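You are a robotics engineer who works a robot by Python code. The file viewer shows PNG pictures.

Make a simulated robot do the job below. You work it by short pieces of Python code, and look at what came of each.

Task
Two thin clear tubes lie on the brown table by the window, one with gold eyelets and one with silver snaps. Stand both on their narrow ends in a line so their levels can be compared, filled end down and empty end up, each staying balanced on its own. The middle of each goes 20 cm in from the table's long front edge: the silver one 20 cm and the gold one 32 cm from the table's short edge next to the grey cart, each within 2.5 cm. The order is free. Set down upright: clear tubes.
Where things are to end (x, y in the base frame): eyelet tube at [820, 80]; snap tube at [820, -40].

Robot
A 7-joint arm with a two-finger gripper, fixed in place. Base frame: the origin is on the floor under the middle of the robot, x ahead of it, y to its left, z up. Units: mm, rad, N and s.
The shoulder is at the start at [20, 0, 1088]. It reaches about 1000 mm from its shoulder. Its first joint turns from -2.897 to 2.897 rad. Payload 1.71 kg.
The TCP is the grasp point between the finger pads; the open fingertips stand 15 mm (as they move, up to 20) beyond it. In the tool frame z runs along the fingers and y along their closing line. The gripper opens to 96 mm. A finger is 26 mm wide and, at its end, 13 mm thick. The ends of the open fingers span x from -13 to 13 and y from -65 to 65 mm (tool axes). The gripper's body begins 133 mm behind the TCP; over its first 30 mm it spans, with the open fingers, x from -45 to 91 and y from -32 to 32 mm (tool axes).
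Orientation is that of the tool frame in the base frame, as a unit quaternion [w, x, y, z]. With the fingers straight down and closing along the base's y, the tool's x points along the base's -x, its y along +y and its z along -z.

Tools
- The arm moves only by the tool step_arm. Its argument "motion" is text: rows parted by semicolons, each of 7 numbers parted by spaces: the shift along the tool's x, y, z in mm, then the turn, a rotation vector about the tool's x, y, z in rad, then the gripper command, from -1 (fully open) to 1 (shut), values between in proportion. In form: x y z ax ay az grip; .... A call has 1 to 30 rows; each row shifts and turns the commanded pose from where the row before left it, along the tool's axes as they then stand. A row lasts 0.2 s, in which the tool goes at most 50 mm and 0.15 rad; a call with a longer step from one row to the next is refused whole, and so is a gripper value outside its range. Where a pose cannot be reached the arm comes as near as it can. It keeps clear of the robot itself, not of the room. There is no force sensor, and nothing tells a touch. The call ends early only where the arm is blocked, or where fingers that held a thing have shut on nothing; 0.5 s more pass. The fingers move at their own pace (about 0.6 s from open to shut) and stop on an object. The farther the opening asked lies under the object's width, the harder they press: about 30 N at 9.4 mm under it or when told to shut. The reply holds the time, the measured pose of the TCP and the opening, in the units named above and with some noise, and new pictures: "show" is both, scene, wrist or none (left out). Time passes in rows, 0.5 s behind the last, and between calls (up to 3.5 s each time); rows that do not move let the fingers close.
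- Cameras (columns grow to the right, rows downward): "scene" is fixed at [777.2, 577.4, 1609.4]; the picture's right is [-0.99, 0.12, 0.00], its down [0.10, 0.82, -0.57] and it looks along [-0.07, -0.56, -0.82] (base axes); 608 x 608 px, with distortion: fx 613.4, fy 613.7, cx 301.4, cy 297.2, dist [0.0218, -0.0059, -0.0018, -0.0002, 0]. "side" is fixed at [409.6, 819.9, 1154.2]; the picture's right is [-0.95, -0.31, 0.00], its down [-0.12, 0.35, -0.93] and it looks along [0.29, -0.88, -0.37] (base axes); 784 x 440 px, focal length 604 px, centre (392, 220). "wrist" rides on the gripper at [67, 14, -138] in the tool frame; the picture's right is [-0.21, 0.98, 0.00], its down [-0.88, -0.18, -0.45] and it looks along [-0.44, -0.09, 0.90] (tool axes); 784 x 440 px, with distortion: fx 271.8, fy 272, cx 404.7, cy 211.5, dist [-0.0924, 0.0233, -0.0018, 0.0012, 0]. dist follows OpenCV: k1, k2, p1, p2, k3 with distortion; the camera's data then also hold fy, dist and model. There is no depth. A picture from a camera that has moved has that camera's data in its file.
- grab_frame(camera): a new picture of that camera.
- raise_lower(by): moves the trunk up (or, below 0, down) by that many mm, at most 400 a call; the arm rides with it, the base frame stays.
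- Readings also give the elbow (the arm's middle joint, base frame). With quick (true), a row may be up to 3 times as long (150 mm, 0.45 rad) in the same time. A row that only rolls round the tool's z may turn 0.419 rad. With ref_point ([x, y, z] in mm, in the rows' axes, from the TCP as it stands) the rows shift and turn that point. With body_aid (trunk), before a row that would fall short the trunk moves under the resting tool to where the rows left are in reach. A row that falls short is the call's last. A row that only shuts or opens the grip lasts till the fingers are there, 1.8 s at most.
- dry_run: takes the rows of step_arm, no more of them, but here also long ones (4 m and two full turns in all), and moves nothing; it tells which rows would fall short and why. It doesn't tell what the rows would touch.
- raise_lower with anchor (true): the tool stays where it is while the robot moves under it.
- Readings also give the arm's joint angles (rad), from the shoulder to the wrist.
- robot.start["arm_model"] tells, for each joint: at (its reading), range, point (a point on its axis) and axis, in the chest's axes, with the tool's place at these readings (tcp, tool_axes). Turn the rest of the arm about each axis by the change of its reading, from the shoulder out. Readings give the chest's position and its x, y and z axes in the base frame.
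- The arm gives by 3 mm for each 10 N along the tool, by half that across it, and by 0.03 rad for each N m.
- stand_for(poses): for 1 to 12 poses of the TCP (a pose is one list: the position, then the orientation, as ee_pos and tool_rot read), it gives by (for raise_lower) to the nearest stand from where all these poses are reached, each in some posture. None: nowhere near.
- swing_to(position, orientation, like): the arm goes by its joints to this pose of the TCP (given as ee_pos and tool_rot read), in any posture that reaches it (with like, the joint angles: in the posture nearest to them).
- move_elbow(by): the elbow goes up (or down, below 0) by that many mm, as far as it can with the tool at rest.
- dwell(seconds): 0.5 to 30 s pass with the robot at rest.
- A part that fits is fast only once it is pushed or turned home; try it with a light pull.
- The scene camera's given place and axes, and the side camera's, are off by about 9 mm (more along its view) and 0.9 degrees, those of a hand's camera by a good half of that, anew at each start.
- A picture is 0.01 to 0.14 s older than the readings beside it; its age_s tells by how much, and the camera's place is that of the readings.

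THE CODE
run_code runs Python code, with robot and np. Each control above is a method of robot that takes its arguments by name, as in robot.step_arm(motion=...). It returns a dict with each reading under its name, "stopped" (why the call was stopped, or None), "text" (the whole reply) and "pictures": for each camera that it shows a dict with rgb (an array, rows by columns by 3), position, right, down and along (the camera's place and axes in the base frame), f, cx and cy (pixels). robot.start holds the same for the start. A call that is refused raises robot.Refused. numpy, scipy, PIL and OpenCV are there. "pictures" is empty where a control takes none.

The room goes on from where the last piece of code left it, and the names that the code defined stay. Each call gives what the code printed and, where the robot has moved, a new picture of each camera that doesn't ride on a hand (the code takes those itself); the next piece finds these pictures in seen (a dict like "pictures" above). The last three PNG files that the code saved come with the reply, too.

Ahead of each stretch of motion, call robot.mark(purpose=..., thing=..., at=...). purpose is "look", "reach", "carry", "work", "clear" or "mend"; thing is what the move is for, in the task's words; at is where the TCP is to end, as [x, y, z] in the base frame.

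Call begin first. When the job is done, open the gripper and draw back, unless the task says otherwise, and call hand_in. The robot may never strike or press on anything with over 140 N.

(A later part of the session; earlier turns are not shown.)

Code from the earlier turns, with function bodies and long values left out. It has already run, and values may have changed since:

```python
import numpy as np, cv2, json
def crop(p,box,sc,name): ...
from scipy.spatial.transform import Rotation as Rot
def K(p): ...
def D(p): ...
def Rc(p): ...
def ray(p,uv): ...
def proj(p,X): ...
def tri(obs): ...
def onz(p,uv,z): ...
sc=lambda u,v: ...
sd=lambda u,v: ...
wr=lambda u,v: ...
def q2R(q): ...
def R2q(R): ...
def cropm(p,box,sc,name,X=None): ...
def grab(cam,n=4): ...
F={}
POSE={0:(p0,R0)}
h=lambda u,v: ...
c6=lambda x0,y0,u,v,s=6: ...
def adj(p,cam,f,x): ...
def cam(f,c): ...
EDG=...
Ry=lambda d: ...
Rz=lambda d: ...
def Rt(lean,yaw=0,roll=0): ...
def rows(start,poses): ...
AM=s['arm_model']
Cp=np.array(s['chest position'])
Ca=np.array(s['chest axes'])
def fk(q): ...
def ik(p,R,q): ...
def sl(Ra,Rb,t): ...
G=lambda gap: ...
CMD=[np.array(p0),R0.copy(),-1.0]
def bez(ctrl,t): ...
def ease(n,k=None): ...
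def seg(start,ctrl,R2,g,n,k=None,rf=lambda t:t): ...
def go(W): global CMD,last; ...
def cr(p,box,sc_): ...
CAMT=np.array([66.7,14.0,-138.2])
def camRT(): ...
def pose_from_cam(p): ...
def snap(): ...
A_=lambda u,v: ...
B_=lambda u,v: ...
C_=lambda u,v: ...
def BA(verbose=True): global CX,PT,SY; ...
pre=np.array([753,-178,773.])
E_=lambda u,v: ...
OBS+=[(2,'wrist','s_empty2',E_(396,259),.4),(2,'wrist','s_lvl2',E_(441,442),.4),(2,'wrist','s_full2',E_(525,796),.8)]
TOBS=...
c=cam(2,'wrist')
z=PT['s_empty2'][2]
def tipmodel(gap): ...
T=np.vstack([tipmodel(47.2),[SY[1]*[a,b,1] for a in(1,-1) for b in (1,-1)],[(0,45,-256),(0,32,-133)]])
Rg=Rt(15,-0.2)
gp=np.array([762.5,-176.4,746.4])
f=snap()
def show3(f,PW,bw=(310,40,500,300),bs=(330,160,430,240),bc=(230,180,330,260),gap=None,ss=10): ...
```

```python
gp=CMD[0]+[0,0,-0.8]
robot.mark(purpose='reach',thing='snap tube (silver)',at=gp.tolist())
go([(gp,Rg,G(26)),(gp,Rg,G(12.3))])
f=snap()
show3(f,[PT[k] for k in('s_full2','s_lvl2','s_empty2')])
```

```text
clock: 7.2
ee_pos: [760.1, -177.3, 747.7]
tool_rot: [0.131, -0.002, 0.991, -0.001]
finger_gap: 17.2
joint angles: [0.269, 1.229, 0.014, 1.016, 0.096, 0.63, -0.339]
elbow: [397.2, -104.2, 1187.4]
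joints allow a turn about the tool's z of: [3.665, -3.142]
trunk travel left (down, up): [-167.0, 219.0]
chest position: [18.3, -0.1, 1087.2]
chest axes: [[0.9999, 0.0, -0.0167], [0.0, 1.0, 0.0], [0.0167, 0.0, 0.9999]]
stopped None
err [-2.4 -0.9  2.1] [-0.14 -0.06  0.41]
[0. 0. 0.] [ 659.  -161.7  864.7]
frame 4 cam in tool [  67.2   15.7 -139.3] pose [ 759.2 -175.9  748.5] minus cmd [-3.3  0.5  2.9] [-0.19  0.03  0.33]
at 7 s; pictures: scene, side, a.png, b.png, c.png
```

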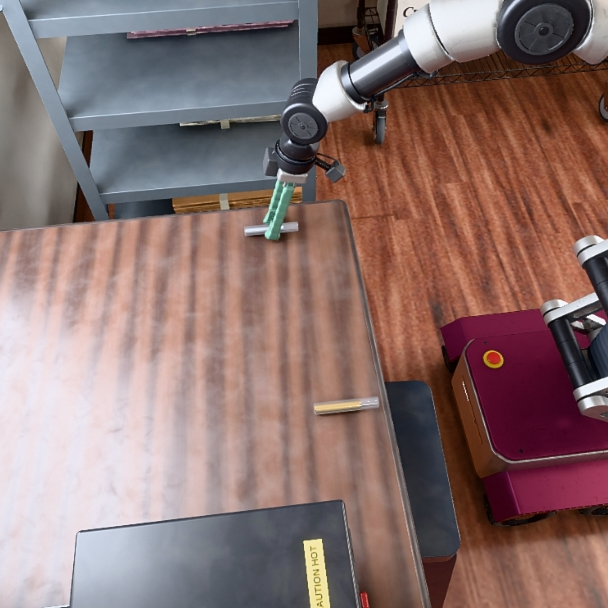

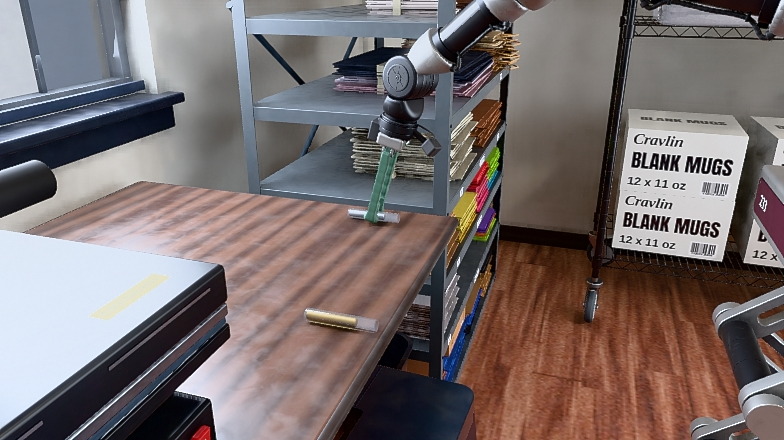

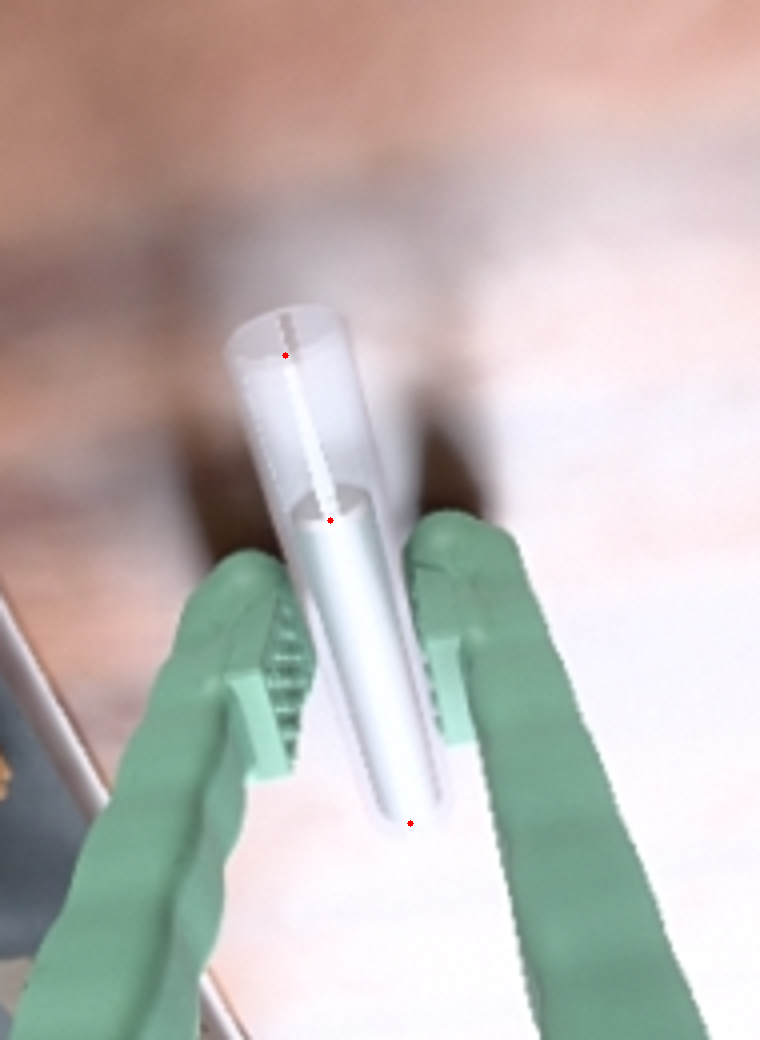

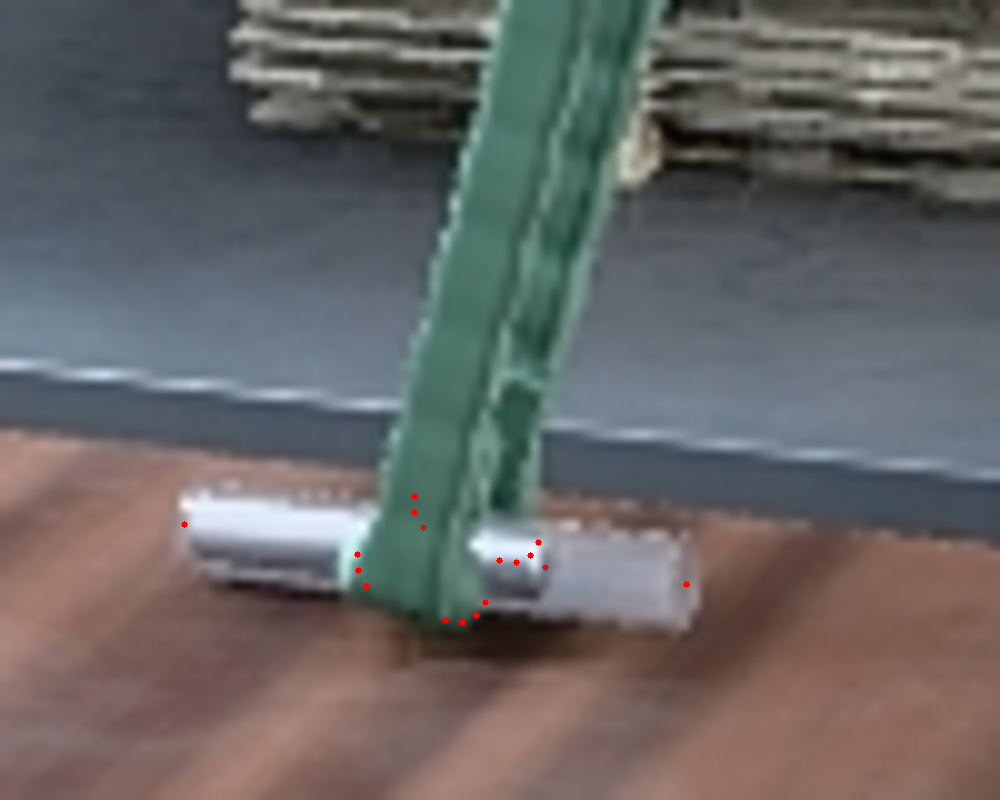

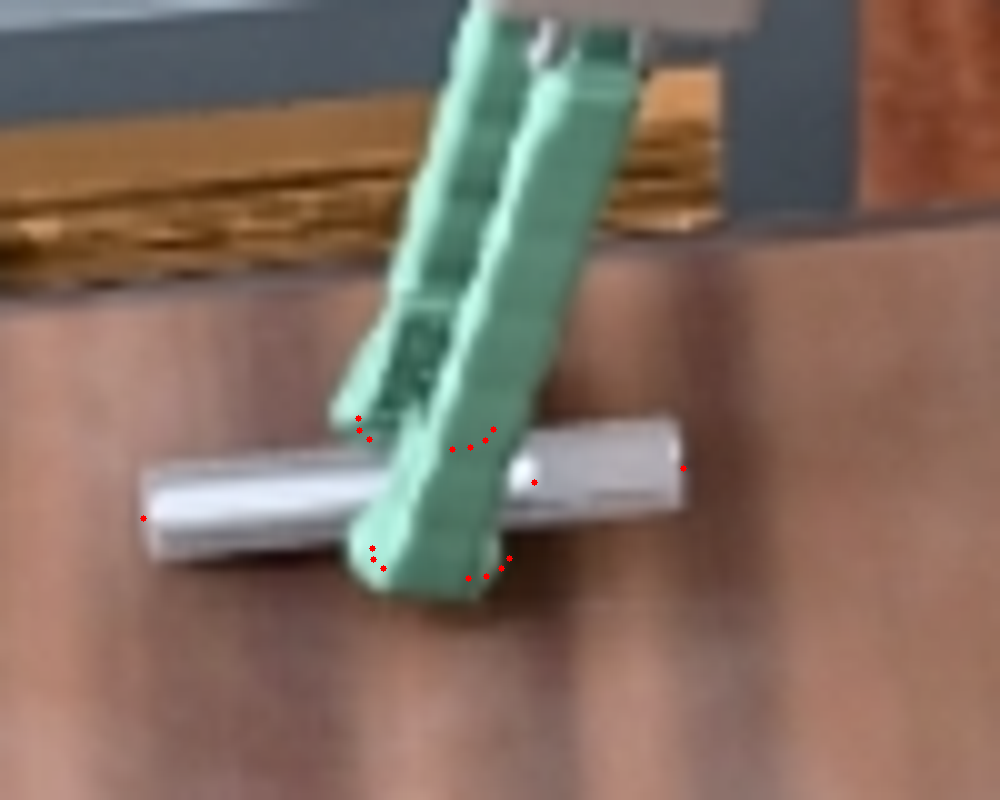

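```python
def camtool():
    p=dict(F[0]['wrist']);p['position']=CAMT.copy();p['right'],p['down'],p['along']=camRT();return adj(p,'wrist',0,CX[12:18])
def camat(p,R):
    c=camtool();c['position']=p+R@c['position']
    for k in('right','down','along'):c[k]=R@c[k]
    return c
H_=lambda u,v:c6(310,40,u,v,4)
pt_=np.array([761,-176.7,747.0]);c=camat(pt_,Rg)
e_,l_,f_=[onz(c,H_(*uv),733.6) for uv in[(286,334),(331,509),(412,817)]]
print(e_,l_,f_,np.linalg.norm(f_-e_))
TE,TF=Rg.T@(e_-pt_),Rg.T@(f_-pt_);print(TE,TF)
Rp=Rt(75,-30,180);print(Rp@(TF-TE))
ZT=724.7
for cn,l in EDG.items():
    for uv in l: print(cn,uv,onz(cam(0,cn),h(*uv),ZT-4).round())
tgt=np.array([817,-42,ZT]);pp=tgt-Rp@TF;print(pp)
hov=pp+[0,0,18]
W=seg(CMD,[CMD[0]+[-10,0,75],[750,-110,850],hov+[-5,-5,50],hov],Rp,CMD[2],30,5,rf=lambda t:np.interp(t,[0,.04,.12,.92,1],[0,0,.05,.95,1]))
pr=CMD
for x in W:
    print(x[0].round(),round(np.linalg.norm(x[0]-pr[0]),1),round(Rot.from_matrix(pr[1].T@x[1]).magnitude(),3),round((x[0]+x[1]@TF)[2]-ZT),round((x[0]+x[1]@TE)[2]-ZT),(x[0]+x[1]@[0,0,-256]).round());pr=x
print(robot.dry_run(motion=rows(CMD[:2],W))['text'])
```

```text
[ 713.98082764 -175.89552739  733.6       ] [ 742.73678258 -176.33663697  733.6       ] [ 815.50252979 -177.16307338  733.6       ] 101.52961478952571
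[48.88764387  0.64034017  0.77329612] [-49.17846653  -0.27282122  27.05003121]
[   0.45658069    0.79082096 -101.5255082 ]
scene (0, 463) [1279. -246.  721.]
scene (300, 435) [ 996. -247.  721.]
scene (660, 401) [ 646. -247.  721.]
scene (700, 440) [ 615. -192.  721.]
scene (770, 770) [613. 158. 721.]
scene (858, 1200) [615. 470. 721.]
side (290, 363) [1346. -251.  721.]
side (600, 400) [ 953. -245.  721.]
side (890, 432) [ 643. -246.  721.]
wrist (560, 405) [ 611. -212.  721.]
wrist (800, 355) [610. -30. 721.]
wrist (1200, 277) [611. 250. 721.]
wrist (1500, 218) [611. 454. 721.]
wrist (570, 515) [ 706. -246.  721.]
wrist (700, 760) [1061. -247.  721.]
[805.25884898 -35.53627011 779.20381417]
[ 762. -176.  747.] 1.7 0.0 9 9 [ 696. -176.  995.]
[ 762. -176.  751.] 4.0 0.0 13 13 [ 696. -176.  998.]
[ 761. -176.  757.] 6.1 0.0 19 19 [ 695. -176. 1004.]
[ 760. -175.  765.] 8.0 0.051 26 27 [ 696. -168. 1013.]
[ 759. -172.  774.] 9.7 0.064 35 38 [ 697. -157. 1023.]
[ 758. -169.  784.] 9.9 0.104 43 48 [ 700. -140. 1031.]
[ 758. -164.  792.] 9.5 0.123 50 58 [ 702. -120. 1038.]
[ 757. -159.  800.] 9.2 0.123 55 68 [ 703.  -98. 1042.]
[ 758. -153.  807.] 9.0 0.123 60 78 [ 703.  -77. 1045.]
[ 758. -147.  813.] 8.9 0.123 63 87 [ 702.  -55. 1045.]
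[ 759. -140.  818.] 8.9 0.123 66 96 [ 699.  -33. 1043.]
[ 761. -132.  823.] 8.8 0.123 68 104 [ 696.  -12. 1039.]
[ 763. -125.  827.] 8.8 0.123 69 111 [ 692.    8. 1034.]
[ 765. -117.  830.] 8.8 0.123 70 118 [ 687.   27. 1027.]
[ 767. -109.  832.] 8.8 0.123 70 125 [ 682.   44. 1019.]
[ 770. -101.  834.] 8.8 0.123 69 130 [ 675.   60. 1009.]
[773. -93. 835.] 8.7 0.123 67 135 [668.  74. 998.]
[777. -85. 835.] 8.6 0.123 65 138 [661.  86. 987.]
[780. -77. 835.] 8.4 0.123 63 141 [653.  96. 974.]
[784. -70. 833.] 8.3 0.123 59 143 [645. 103. 961.]
[788. -63. 831.] 8.0 0.123 56 144 [637. 108. 948.]
[791. -56. 828.] 7.8 0.123 52 144 [629. 110. 935.]
[795. -51. 825.] 7.5 0.123 47 143 [620. 110. 921.]
[798. -46. 821.] 7.3 0.123 42 140 [612. 108. 907.]
[801. -42. 815.] 7.2 0.123 36 136 [604. 102. 894.]
[803. -39. 810.] 6.7 0.101 30 131 [598.  97. 882.]
[804. -37. 805.] 5.4 0.051 25 127 [595.  94. 874.]
[805. -36. 801.] 4.1 0.037 22 123 [593.  91. 869.]
[805. -36. 798.] 2.6 0.023 19 121 [592.  89. 865.]
[805. -36. 797.] 1.1 0.01 18 120 [591.  88. 863.]
every row is in reach
at 7 s; pictures: scene, side
```

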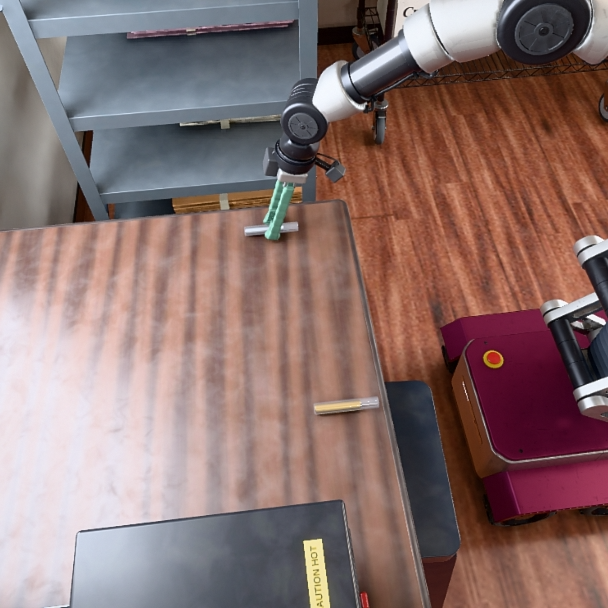

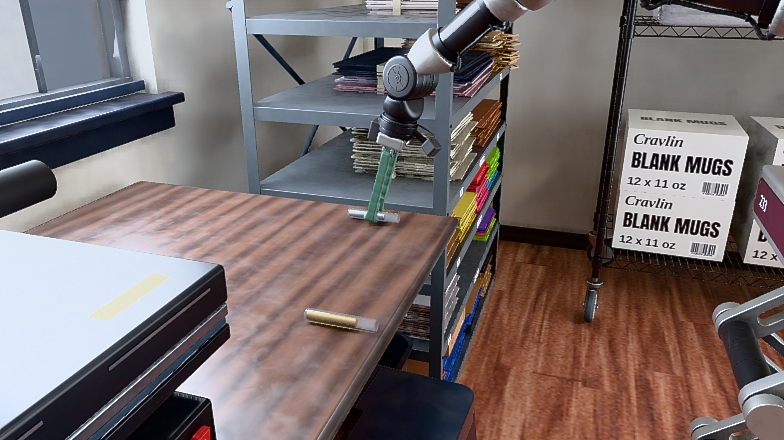

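```python
robot.mark(purpose='carry',thing='snap tube (silver)',at=hov.tolist())
go(W)
f=snap()
def tubeW(f): return np.array([POSE[f][0]+POSE[f][1]@t for t in(TF,TE)])
def box(f,cn,X,w,h_):
    u,v=proj(cam(f,cn),X)[0].round().astype(int);return (u-w//2,v-h_//2,u+w//2,v+h_//2)
bs=box(f,'side',tgt+[0,0,55],90,100);bc=box(f,'scene',tgt+[0,0,55],90,90);print(bs,bc)
show3(f,tubeW(f),bs=bs,bc=bc)
```

```text
clock: 14.4
ee_pos: [802.5, -37.3, 798.3]
tool_rot: [0.156, 0.768, -0.205, 0.587]
finger_gap: 17.2
joint angles: [-0.88, 2.08, -1.621, 1.482, -0.785, -0.258, -0.272]
elbow: [273.9, 248.9, 897.2]
joints allow a turn about the tool's z of: [6.283, -2.793]
trunk travel left (down, up): [-167.0, 219.0]
chest position: [18.3, -0.0, 1087.5]
chest axes: [[0.9999, 0.0, -0.0167], [0.0, 1.0, -0.0001], [0.0167, 0.0001, 0.9999]]
stopped None
err [-2.8 -1.8  1.1] [0.17 0.17 0.16]
[0. 0. 0.] [696.3   8.9 899.5]
frame 5 cam in tool [  67.4   12.7 -137.7] pose [804.  -36.6 799.1] minus cmd [-1.3 -1.   1.9] [0.24 0.01 0.06]
(np.int64(273), np.int64(164), np.int64(363), np.int64(264)) (np.int64(201), np.int64(230), np.int64(291), np.int64(320))
at 14 s; pictures: scene, side, a.png, b.png, c.png
```

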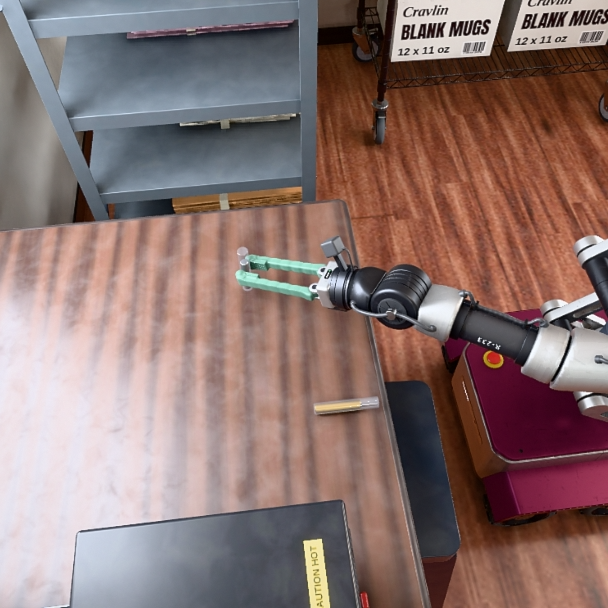

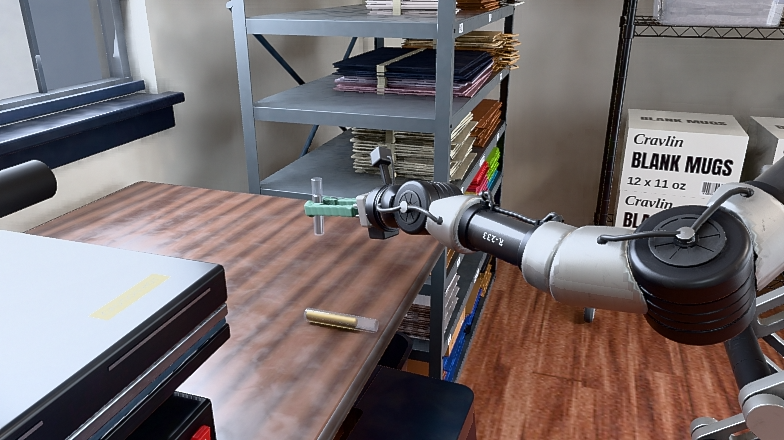

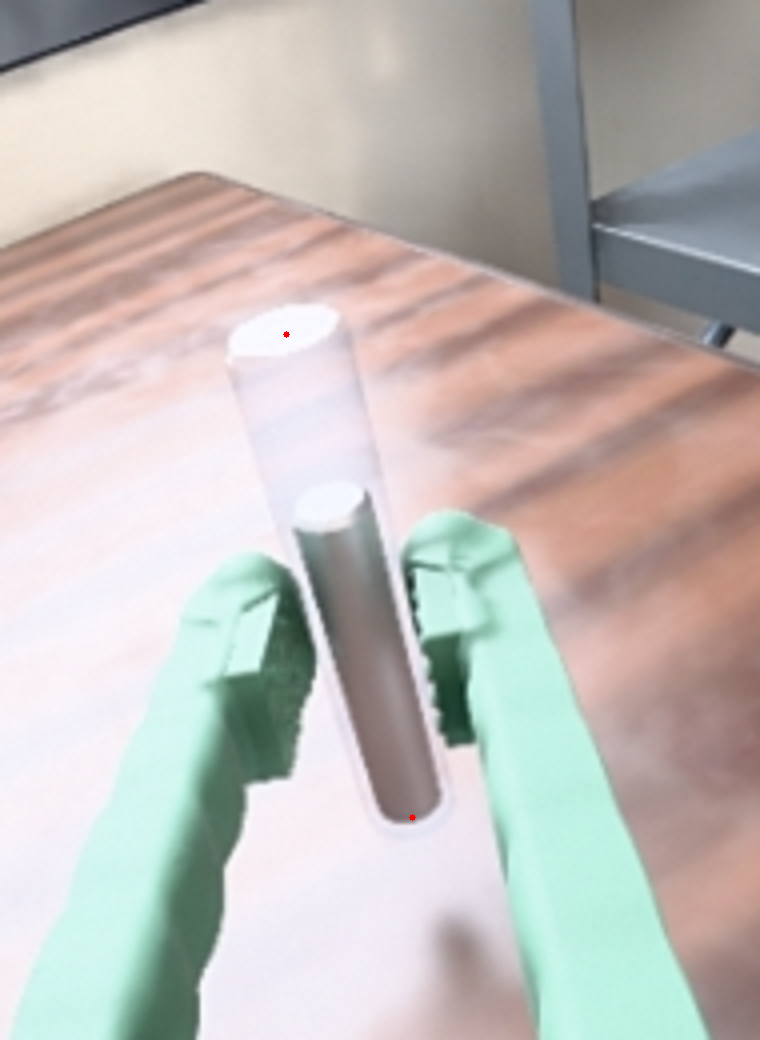

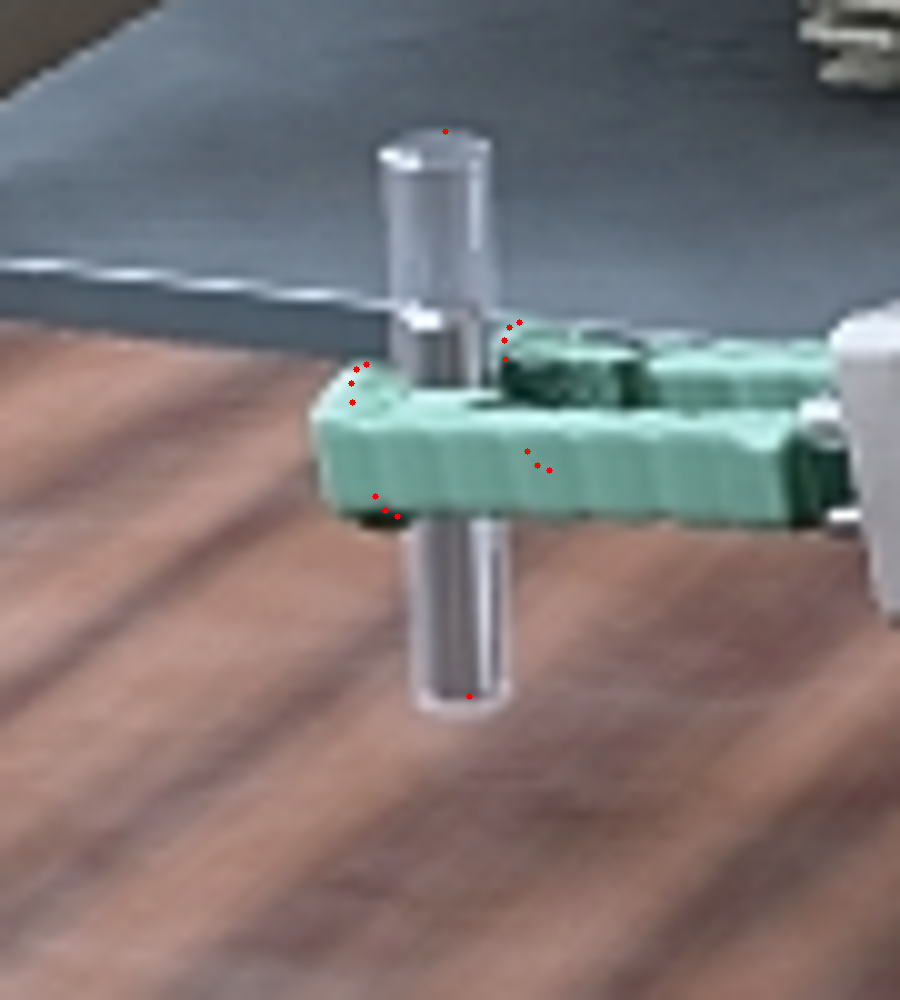

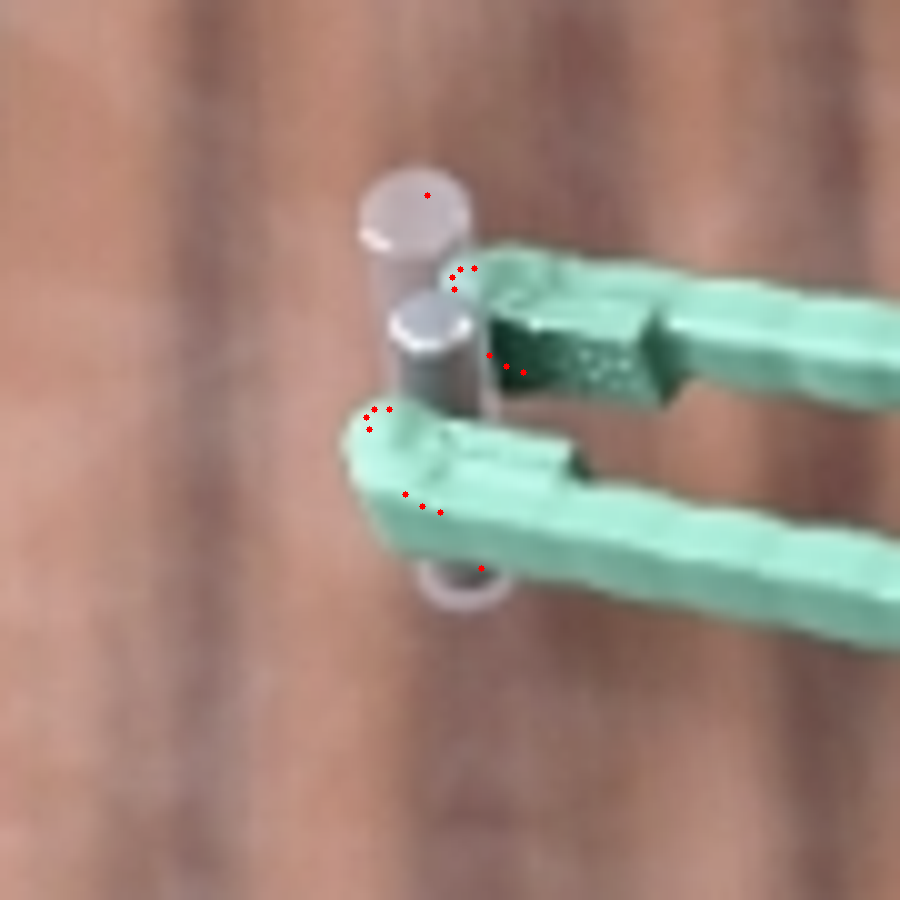

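```python
S_=lambda u,v:c6(bs[0],bs[1],u,v,10);N_=lambda u,v:c6(bc[0],bc[1],u,v,10)
cs,cn_,cw=cam(f,'side'),cam(f,'scene'),cam(f,'wrist')
for nm,a_,b_,w_ in[('top',(436,153),(416,212),(285,333)),('lvl',(441,317),(431,322),(331,507)),('bot',(463,697),(466,570),(412,810))]:
    print(nm,tri([(cs,S_(*a_)),(cn_,N_(*b_))]),tri([(cs,S_(*a_)),(cn_,N_(*b_)),(cw,H_(*w_))]))
print(tubeW(f))
print(onz(camat(pt_,Rg),H_(412,810),733.6))
print(robot.dry_run(motion=rows(CMD[:2],[(pp,Rp,0),(pp-Rp[:,2]*60+[0,0,20],Rp,0)]))['text'])
```

```text
top (array([817.4, -44.2, 841.9]), [array([-0.,  0.]), array([ 0., -0.])]) (array([817.5, -44.1, 843.4]), [array([-0.2, -0.8]), array([-0.1, -0.5]), array([-0.2,  3.8])])
lvl (array([817.9, -44.1, 813. ]), [array([ 0., -0.]), array([-0.,  0.])]) (array([818.1, -44.3, 814.1]), [array([-0.1, -0.7]), array([-0.3, -0.4]), array([-0. ,  2.8])])
bot (array([818. , -44. , 743.4]), [array([-0.3,  0.1]), array([ 0.2, -0.2])]) (array([818.1, -44.1, 743.4]), [array([-0.3,  0.1]), array([ 0.1, -0.3]), array([0. , 0.2])])
[[815.72158025 -42.77762562 744.55802884]
 [815.28306193 -44.00178734 846.07931631]]
[ 813.35329761 -176.81335916  733.6       ]
every row is in reach
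at 14 s; pictures: scene, side
```

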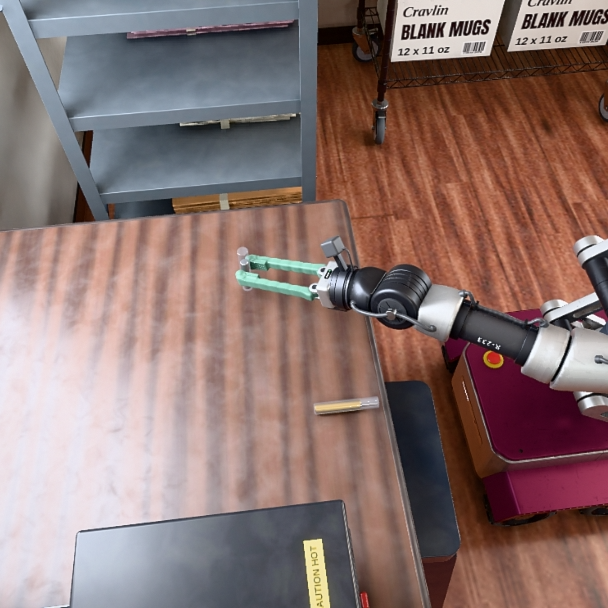

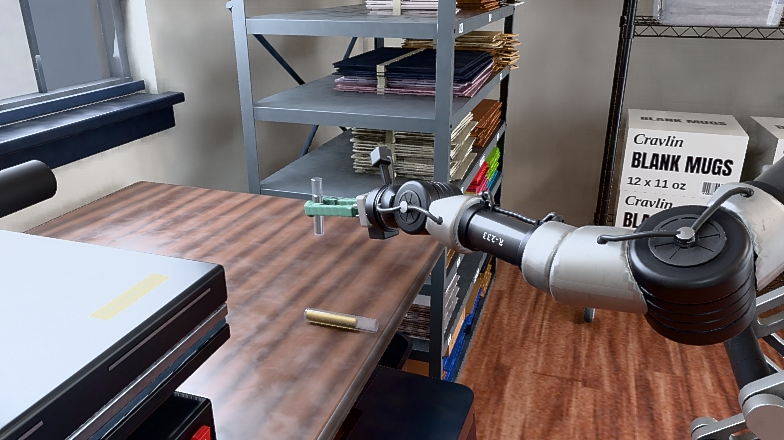

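```python
pl=CMD[0]+[0,0,-18.8]
robot.mark(purpose='carry',thing='snap tube (silver)',at=pl.tolist())
go([(CMD[0]+(pl-CMD[0])*t,Rp,CMD[2]) for t in(.2,.5,.75,.9,1)])
f=snap()
show3(f,np.array([[818,-44,ZT],[817.4,-44.2,841.9-18.8]]),bs=bs,bc=bc)
```

```text
clock: 15.6
ee_pos: [803.3, -35.4, 778.9]
tool_rot: [0.156, 0.766, -0.204, 0.589]
finger_gap: 17.2
joint angles: [-0.876, 2.075, -1.569, 1.449, -0.726, -0.199, -0.346]
elbow: [274.5, 244.1, 895.0]
joints allow a turn about the tool's z of: [6.283, -2.793]
trunk travel left (down, up): [-167.0, 219.0]
chest position: [18.2, -0.0, 1087.5]
chest axes: [[0.9999, 0.0, -0.0166], [0.0, 1.0, -0.0001], [0.0166, 0.0001, 0.9999]]
stopped None
err [-2.   0.1  0.5] [ 0.02 -0.12  0.23]
[0. 0. 0.] [695.8  10.8 880.7]
frame 6 cam in tool [  68.5   13.1 -138.5] pose [803.7 -34.9 780.6] minus cmd [-1.6  0.6  2.2] [ 0.03 -0.09  0.12]
at 16 s; pictures: scene, side, a.png, b.png, c.png
```

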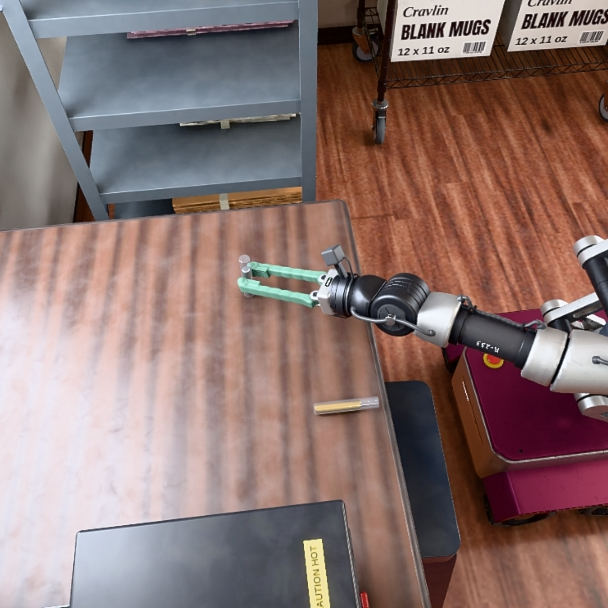

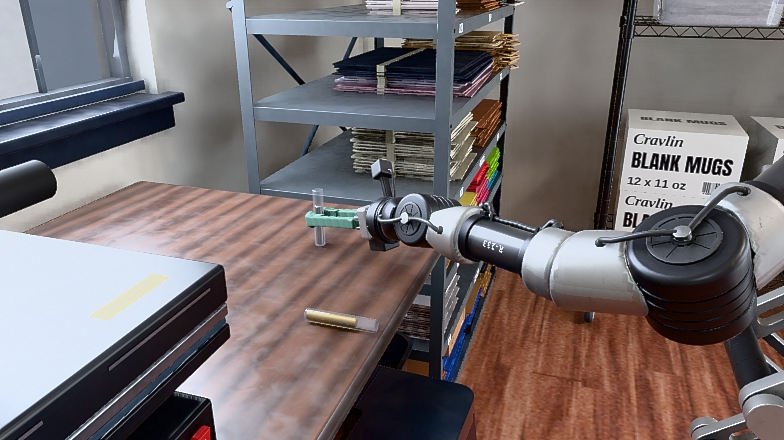

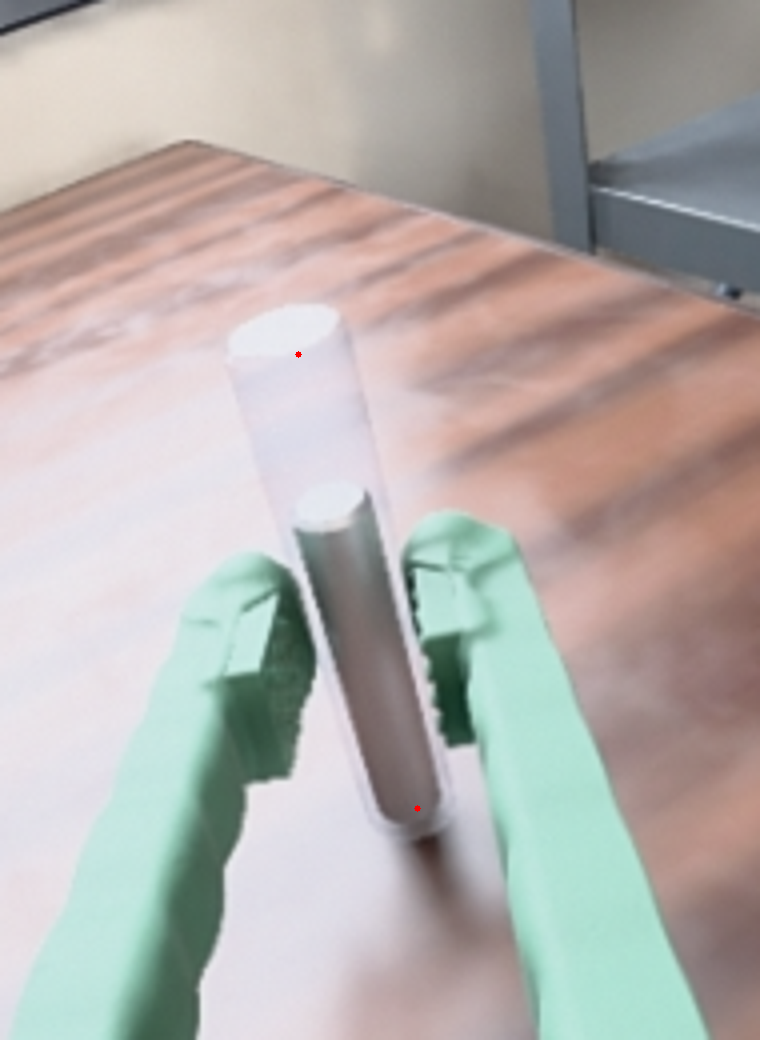

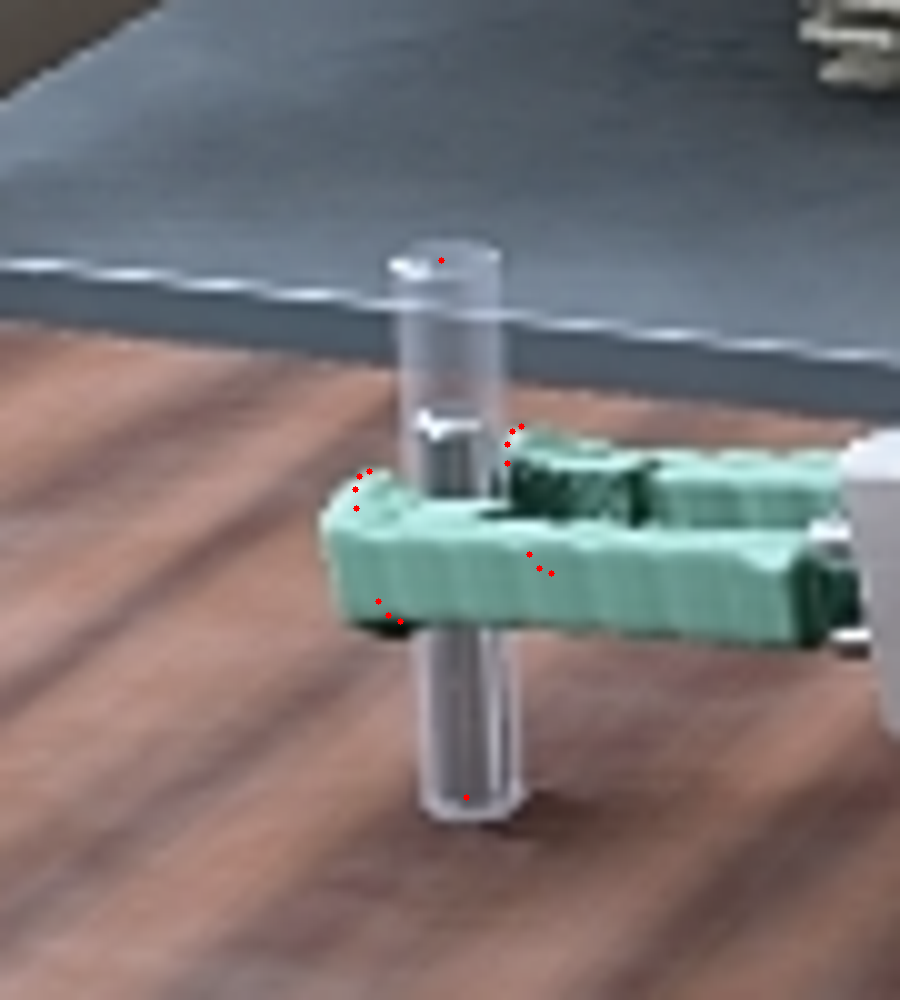

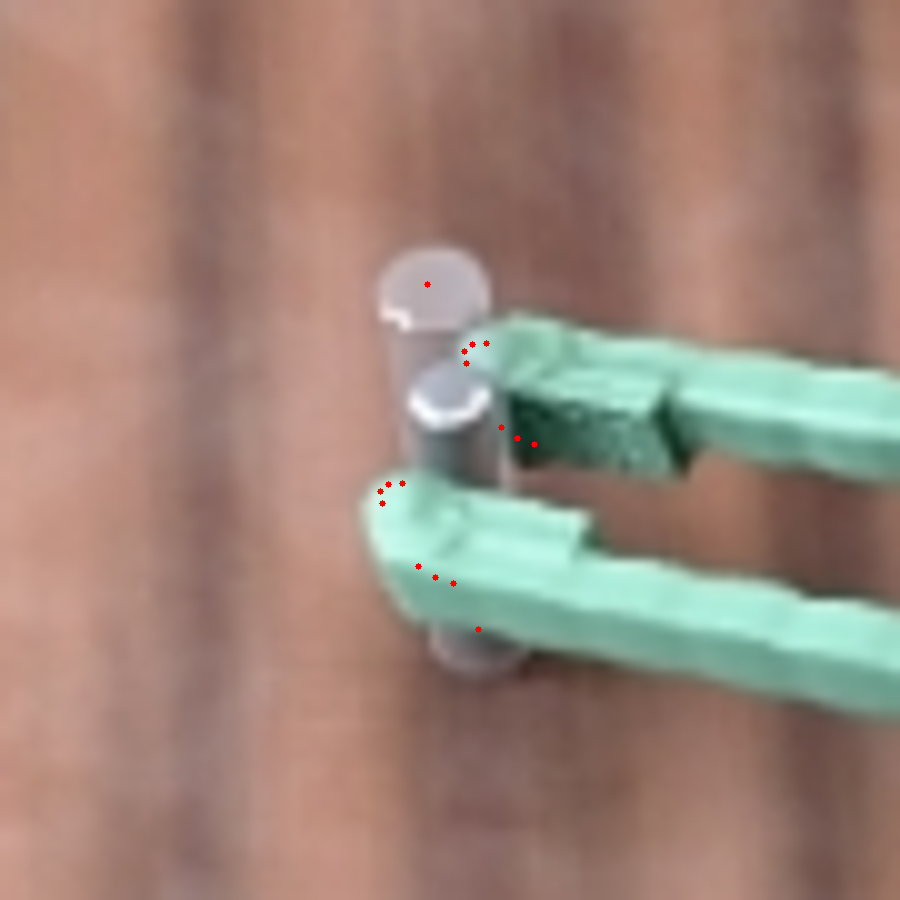

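```python
pl=CMD[0]+[0,0,-0.8]
back=pl-Rp[:,2]*45+[0,0,4]
robot.mark(purpose='clear',thing='snap tube (silver)',at=back.tolist())
W=[(pl,Rp,CMD[2]),(pl,Rp,G(16)),(pl,Rp,G(20)),(pl,Rp,G(34))]
W+=seg(W[-1],[back],Rp,G(48),4,2)
go(W)
f=snap()
show3(f,np.array([[818,-44,ZT],[817.4,-44.2,841.9-18.8]]),bs=bs,bc=bc)
```

```text
clock: 20.4
ee_pos: [765.6, -13.2, 792.8]
tool_rot: [0.157, 0.767, -0.201, 0.588]
finger_gap: 48.0
joint angles: [-0.911, 1.71, -1.126, 1.604, 0.813, -0.298, -2.293]
elbow: [290.6, 294.9, 1014.4]
joints allow a turn about the tool's z of: [6.283, -2.443]
trunk travel left (down, up): [-167.0, 219.0]
chest position: [18.3, -0.0, 1087.3]
chest axes: [[0.9999, 0.0, -0.0167], [0.0, 1.0, 0.0], [0.0167, 0.0, 0.9999]]
stopped None
err [-2.   0.6 -0.5] [-0.23  0.11  0.43]
[0. 0. 0.] [659.   33.3 893.8]
frame 7 cam in tool [  67.6   12.6 -137.8] pose [767.  -12.5 793.8] minus cmd [-0.7  1.3  0.6] [-0.26 -0.02  0.35]
at 20 s; pictures: scene, side, a.png, b.png, c.png
```

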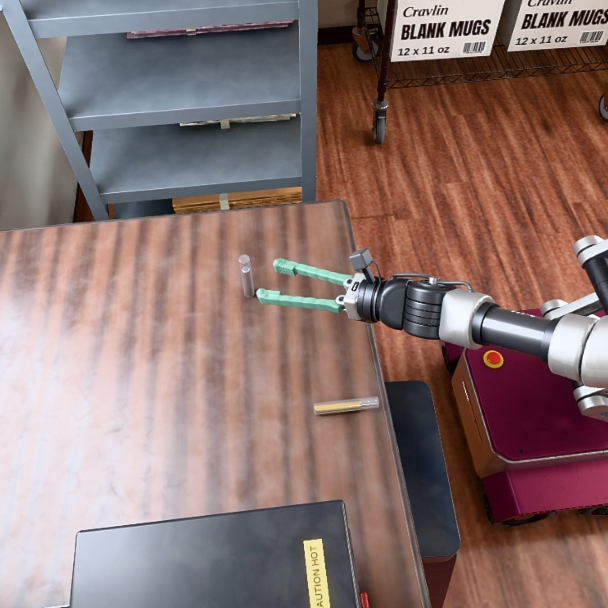

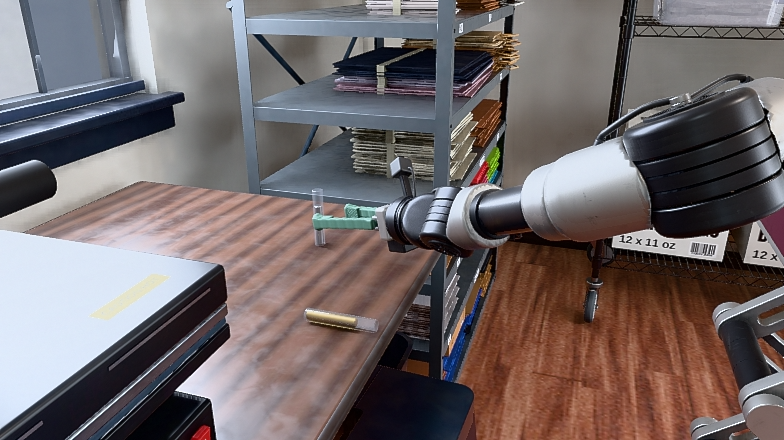

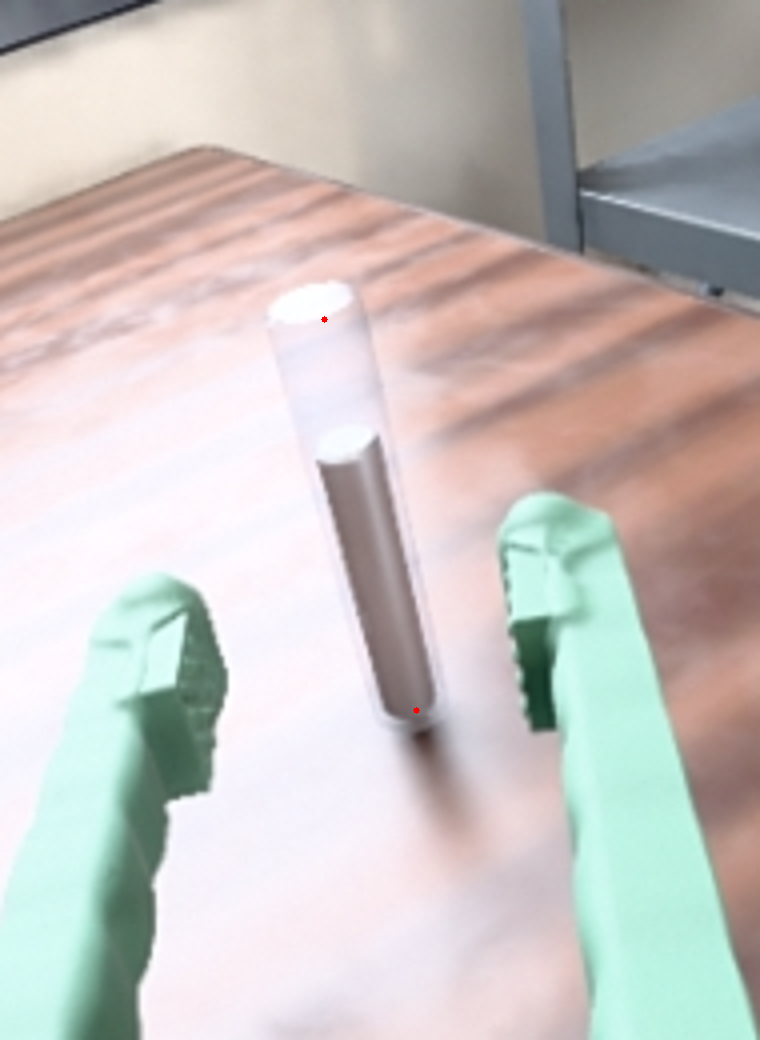

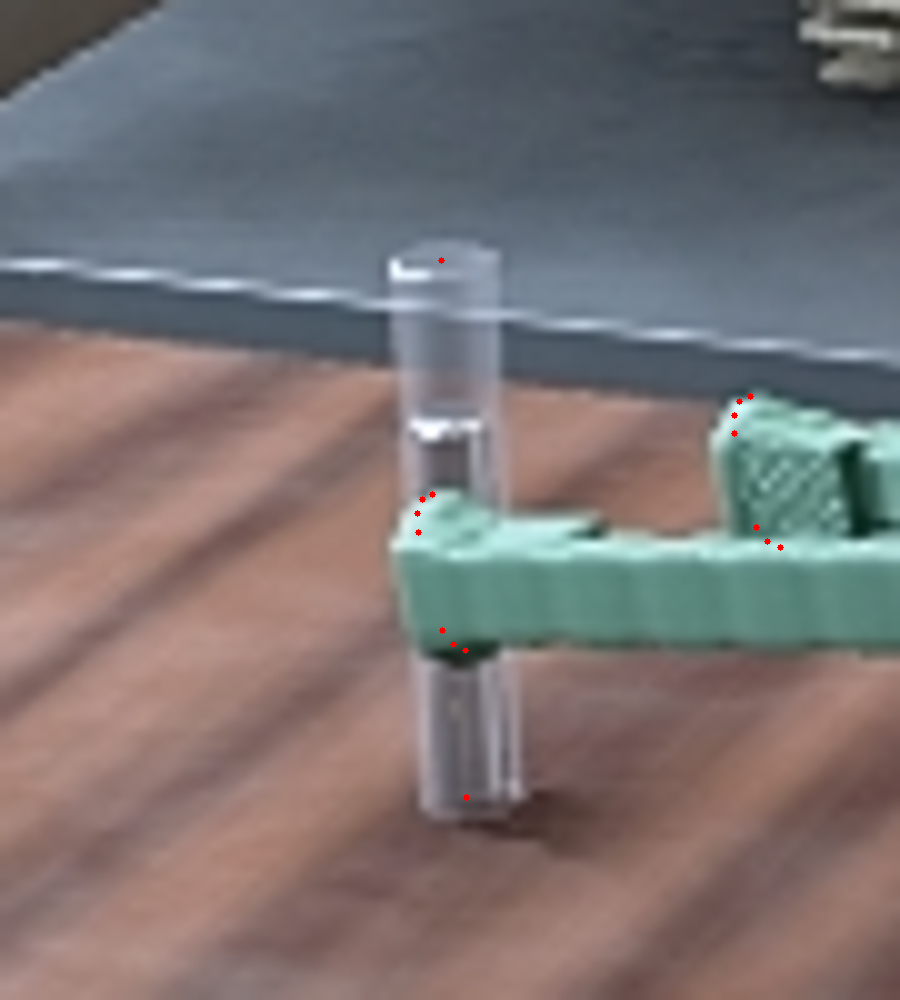

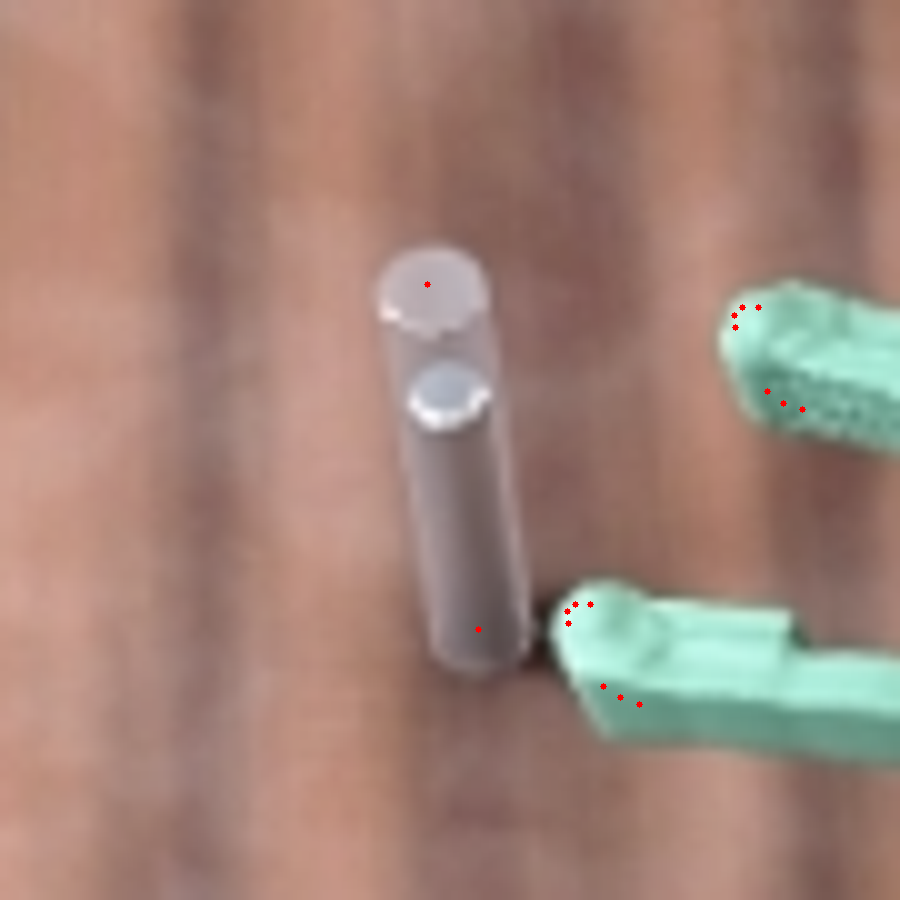

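```python
OFF=np.array(last['ee_pos'])-fk(last['joint angles'])[0];print(OFF)
def fkJ(q):
    Rr=np.eye(3);t=np.zeros(3);J=[];A=[]
    for i in range(7):
        a=np.array(AM['axis'][i]);pp=np.array(AM['point'][i]);J.append(Cp+Ca.T@(Rr@pp+t));A.append(Ca.T@Rr@a)
        Ri=cv2.Rodrigues(a*(q[i]-AM['at'][i]))[0]
        t=t+Rr@(pp-Ri@pp);Rr=Rr@Ri
    p=Cp+Ca.T@(Rr@np.array(AM['tcp'])+t);R=Ca.T@Rr@np.array(AM['tool_axes']).T
    return p,R,np.array([np.r_[np.cross(a,p-j)/300,a] for a,j in zip(A,J)]).T,J
def sim(W,q):
    q=np.array(q,float);Q=[q.copy()]
    for p,R,_ in W:
        for _ in range(25):
            a,b,J,_=fkJ(q);e=np.r_[(p-OFF-a)/300,cv2.Rodrigues(R@b.T)[0].ravel()]
            if np.linalg.norm(e)<1e-3:break
            d=J.T@np.linalg.solve(J@J.T+1e-3*np.eye(6),e);q+=d*min(1,.05/abs(d).max())
        Q.append(q.copy())
    return np.array(Q)
def sege(p,ctrl,e0,e1,g0,g1,n,k,rf,mode):
    e0,e1=np.array(e0,float),np.array(e1,float)
    return [(bez([p]+list(ctrl),t),Rt(*(e0+(e1-e0)*rf(t))) if mode=='e' else sl(Rt(*e0),Rt(*e1),rf(t)),g0+(g1-g0)*t) for t in ease(n,k)]
rf1=lambda t:np.interp(t,[0,.92,1],[0,.98,1]);rf2=lambda t:np.interp(t,[0,.04,.12,.92,1],[0,0,.05,.95,1])
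pre=np.array([668,192,776.]);gp=np.array([677,192,745.8])
for m1 in'es':
    W1=sege(CMD[0],[[705,35,830],[655,185,850],pre],(75,-30,-180),(15,.3,0),G(48),G(48),26,4,rf1,m1)
    Q1=sim(W1+[(gp,W1[-1][1],0)],last['joint angles']);print(m1,'len',abs(np.diff(Q1,axis=0)).sum().round(1),'max',abs(np.diff(Q1,axis=0)).max().round(2),Q1[-1].round(2),Q1[:,1].max().round(2),fkJ(Q1[-1])[3][3].round())
    for m2,yw,ro in[('e',-45,-180),('e',-30,-180),('e',-15,-180),('e',0,-180),('e',0,180),('s',-30,-180),('s',-40,-180),('s',-15,-180)]:
        e1=(75,yw,ro);hv=np.array([817,78,ZT+18])-Rt(*e1)@TF
        W2=sege(gp,[gp+[-5,0,75],[730,130,850],hv+[-5,5,50],hv],(15,.3,0),e1,0,0,30,5,rf2,m2)
        R_=W2[-1][1];W2+=[(hv-[0,0,19]-R_[:,2]*d,R_,0) for d in(0,20,40,60,80,100,120)]
        Q=sim(W2,Q1[-1]);print('   ',m2,yw,ro,'len',abs(np.diff(Q,axis=0)).sum().round(1),'max',abs(np.diff(Q,axis=0)).max().round(2),Q[31].round(2),Q[:,1].max().round(2))
```

```text
[ 12.65891882   0.20151905 -12.09981966]
e len 7.9 max 0.16 [-0.75  1.23 -0.77  1.41  1.11  0.66 -0.4 ] 1.71 [ 322.  245. 1198.]
    e -45 -180 len 6.9 max 0.12 [-0.87  1.9  -1.47  0.95  0.3   0.64 -1.47] 1.9
    e -30 -180 len 7.5 max 0.14 [-0.99  1.93 -1.44  1.29  0.64  0.16 -1.85] 1.93
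    e -15 -180 len 8.6 max 0.16 [-0.83  1.58 -0.92  1.49  0.7  -0.52 -2.49] 1.58
    e 0 -180 len 9.3 max 0.18 [-0.51  1.36 -0.52  1.58  0.25 -0.94 -2.69] 1.36
    e 0 180 len 7.2 max 0.18 [-0.53  1.38 -0.55  1.58  3.39  0.93  0.49] 1.38
    s -30 -180 len 6.3 max 0.09 [-0.97  1.86 -1.33  1.29 -0.04  0.13 -1.27] 1.86
    s -40 -180 len 6.3 max 0.08 [-0.9   1.81 -1.28  1.09 -0.06  0.45 -1.27] 1.81
    s -15 -180 len 6.7 max 0.1 [-1.    1.95 -1.4   1.49  0.08 -0.3  -1.35] 1.95
s len 6.2 max 0.17 [-0.94  1.54 -1.3   1.41  1.63  1.08 -0.52] 1.82 [ 288.  303. 1090.]
    e -45 -180 len 6.6 max 0.13 [-0.83  2.14 -2.02  0.95  1.06  0.81 -1.81] 2.15
    e -30 -180 len 7.2 max 0.14 [-0.94  2.24 -1.93  1.29  1.56  0.49 -2.37] 2.28
    e -15 -180 len 8.0 max 0.16 [-0.92  2.38 -2.01  1.49  2.45  0.5  -3.15] 2.52
    e 0 -180 len 9.3 max 0.18 [-0.81  2.49 -2.1   1.58  3.09  0.67 -3.67] 2.68
    e 0 180 len 6.5 max 0.11 [-0.73  1.55 -0.88  1.58  3.41  0.85  0.87] 1.55
    s -30 -180 len 6.5 max 0.11 [-0.99  1.97 -1.5   1.29  0.89  0.19 -2.05] 1.97
    s -40 -180 len 6.2 max 0.09 [-0.92  2.03 -1.67  1.09  0.76  0.54 -1.78] 2.03
    s -15 -180 len 8.2 max 0.22 [-0.86  1.62 -0.98  1.49  0.68 -0.48 -2.41] 1.8
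at 20 s; pictures: none, as the robot has not moved
```

```python
W1=sege(CMD[0],[[705,35,830],[655,185,850],pre],(75,-30,-180),(15,.3,0),G(48),G(48),28,4,rf1,'e')
pr=CMD;mx=0
for x in W1: mx=max(mx,Rot.from_matrix(pr[1].T@x[1]).magnitude());pr=x
t=robot.dry_run(motion=rows(CMD[:2],W1))['text'];print(mx,t)
assert mx<.15 and 'every row' in t
robot.mark(purpose='reach',thing='eyelet tube (gold)',at=pre.tolist())
go(W1)
f=snap()
GP=np.array([PT[k] for k in('g_full','g_lvl','g_empty')])
bs=box(f,'side',[680,192,755],110,90);bc=box(f,'scene',[680,192,755],100,90);print(bs,bc)
show3(f,GP,bs=bs,bc=bc)
```

```text
0.1380194419662724 every row is in reach
clock: 27.2
ee_pos: [666.3, 191.0, 774.8]
tool_rot: [0.13, -0.004, 0.992, 0.0]
finger_gap: 48.0
joint angles: [-0.785, 1.157, -0.782, 1.496, 1.107, 0.644, -0.435]
elbow: [305.8, 248.2, 1222.3]
joints allow a turn about the tool's z of: [3.491, -4.014]
trunk travel left (down, up): [-167.0, 219.0]
chest position: [18.3, -0.0, 1086.7]
chest axes: [[0.9999, 0.0, -0.0167], [0.0, 1.0, -0.0001], [0.0167, 0.0001, 0.9999]]
stopped None
err [-1.7 -1.  -1.2] [-0.06  0.07  0.15]
[0. 0. 0.] [566.7 205.8 891.8]
frame 8 cam in tool [  66.    15.5 -138.7] pose [667.  192.5 775.6] minus cmd [-1.   0.5 -0.4] [-0.14 -0.    0.24]
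(np.int64(285), np.int64(261), np.int64(395), np.int64(351)) (np.int64(297), np.int64(354), np.int64(397), np.int64(444))
at 27 s; pictures: scene, side, a.png, b.png, c.png
```

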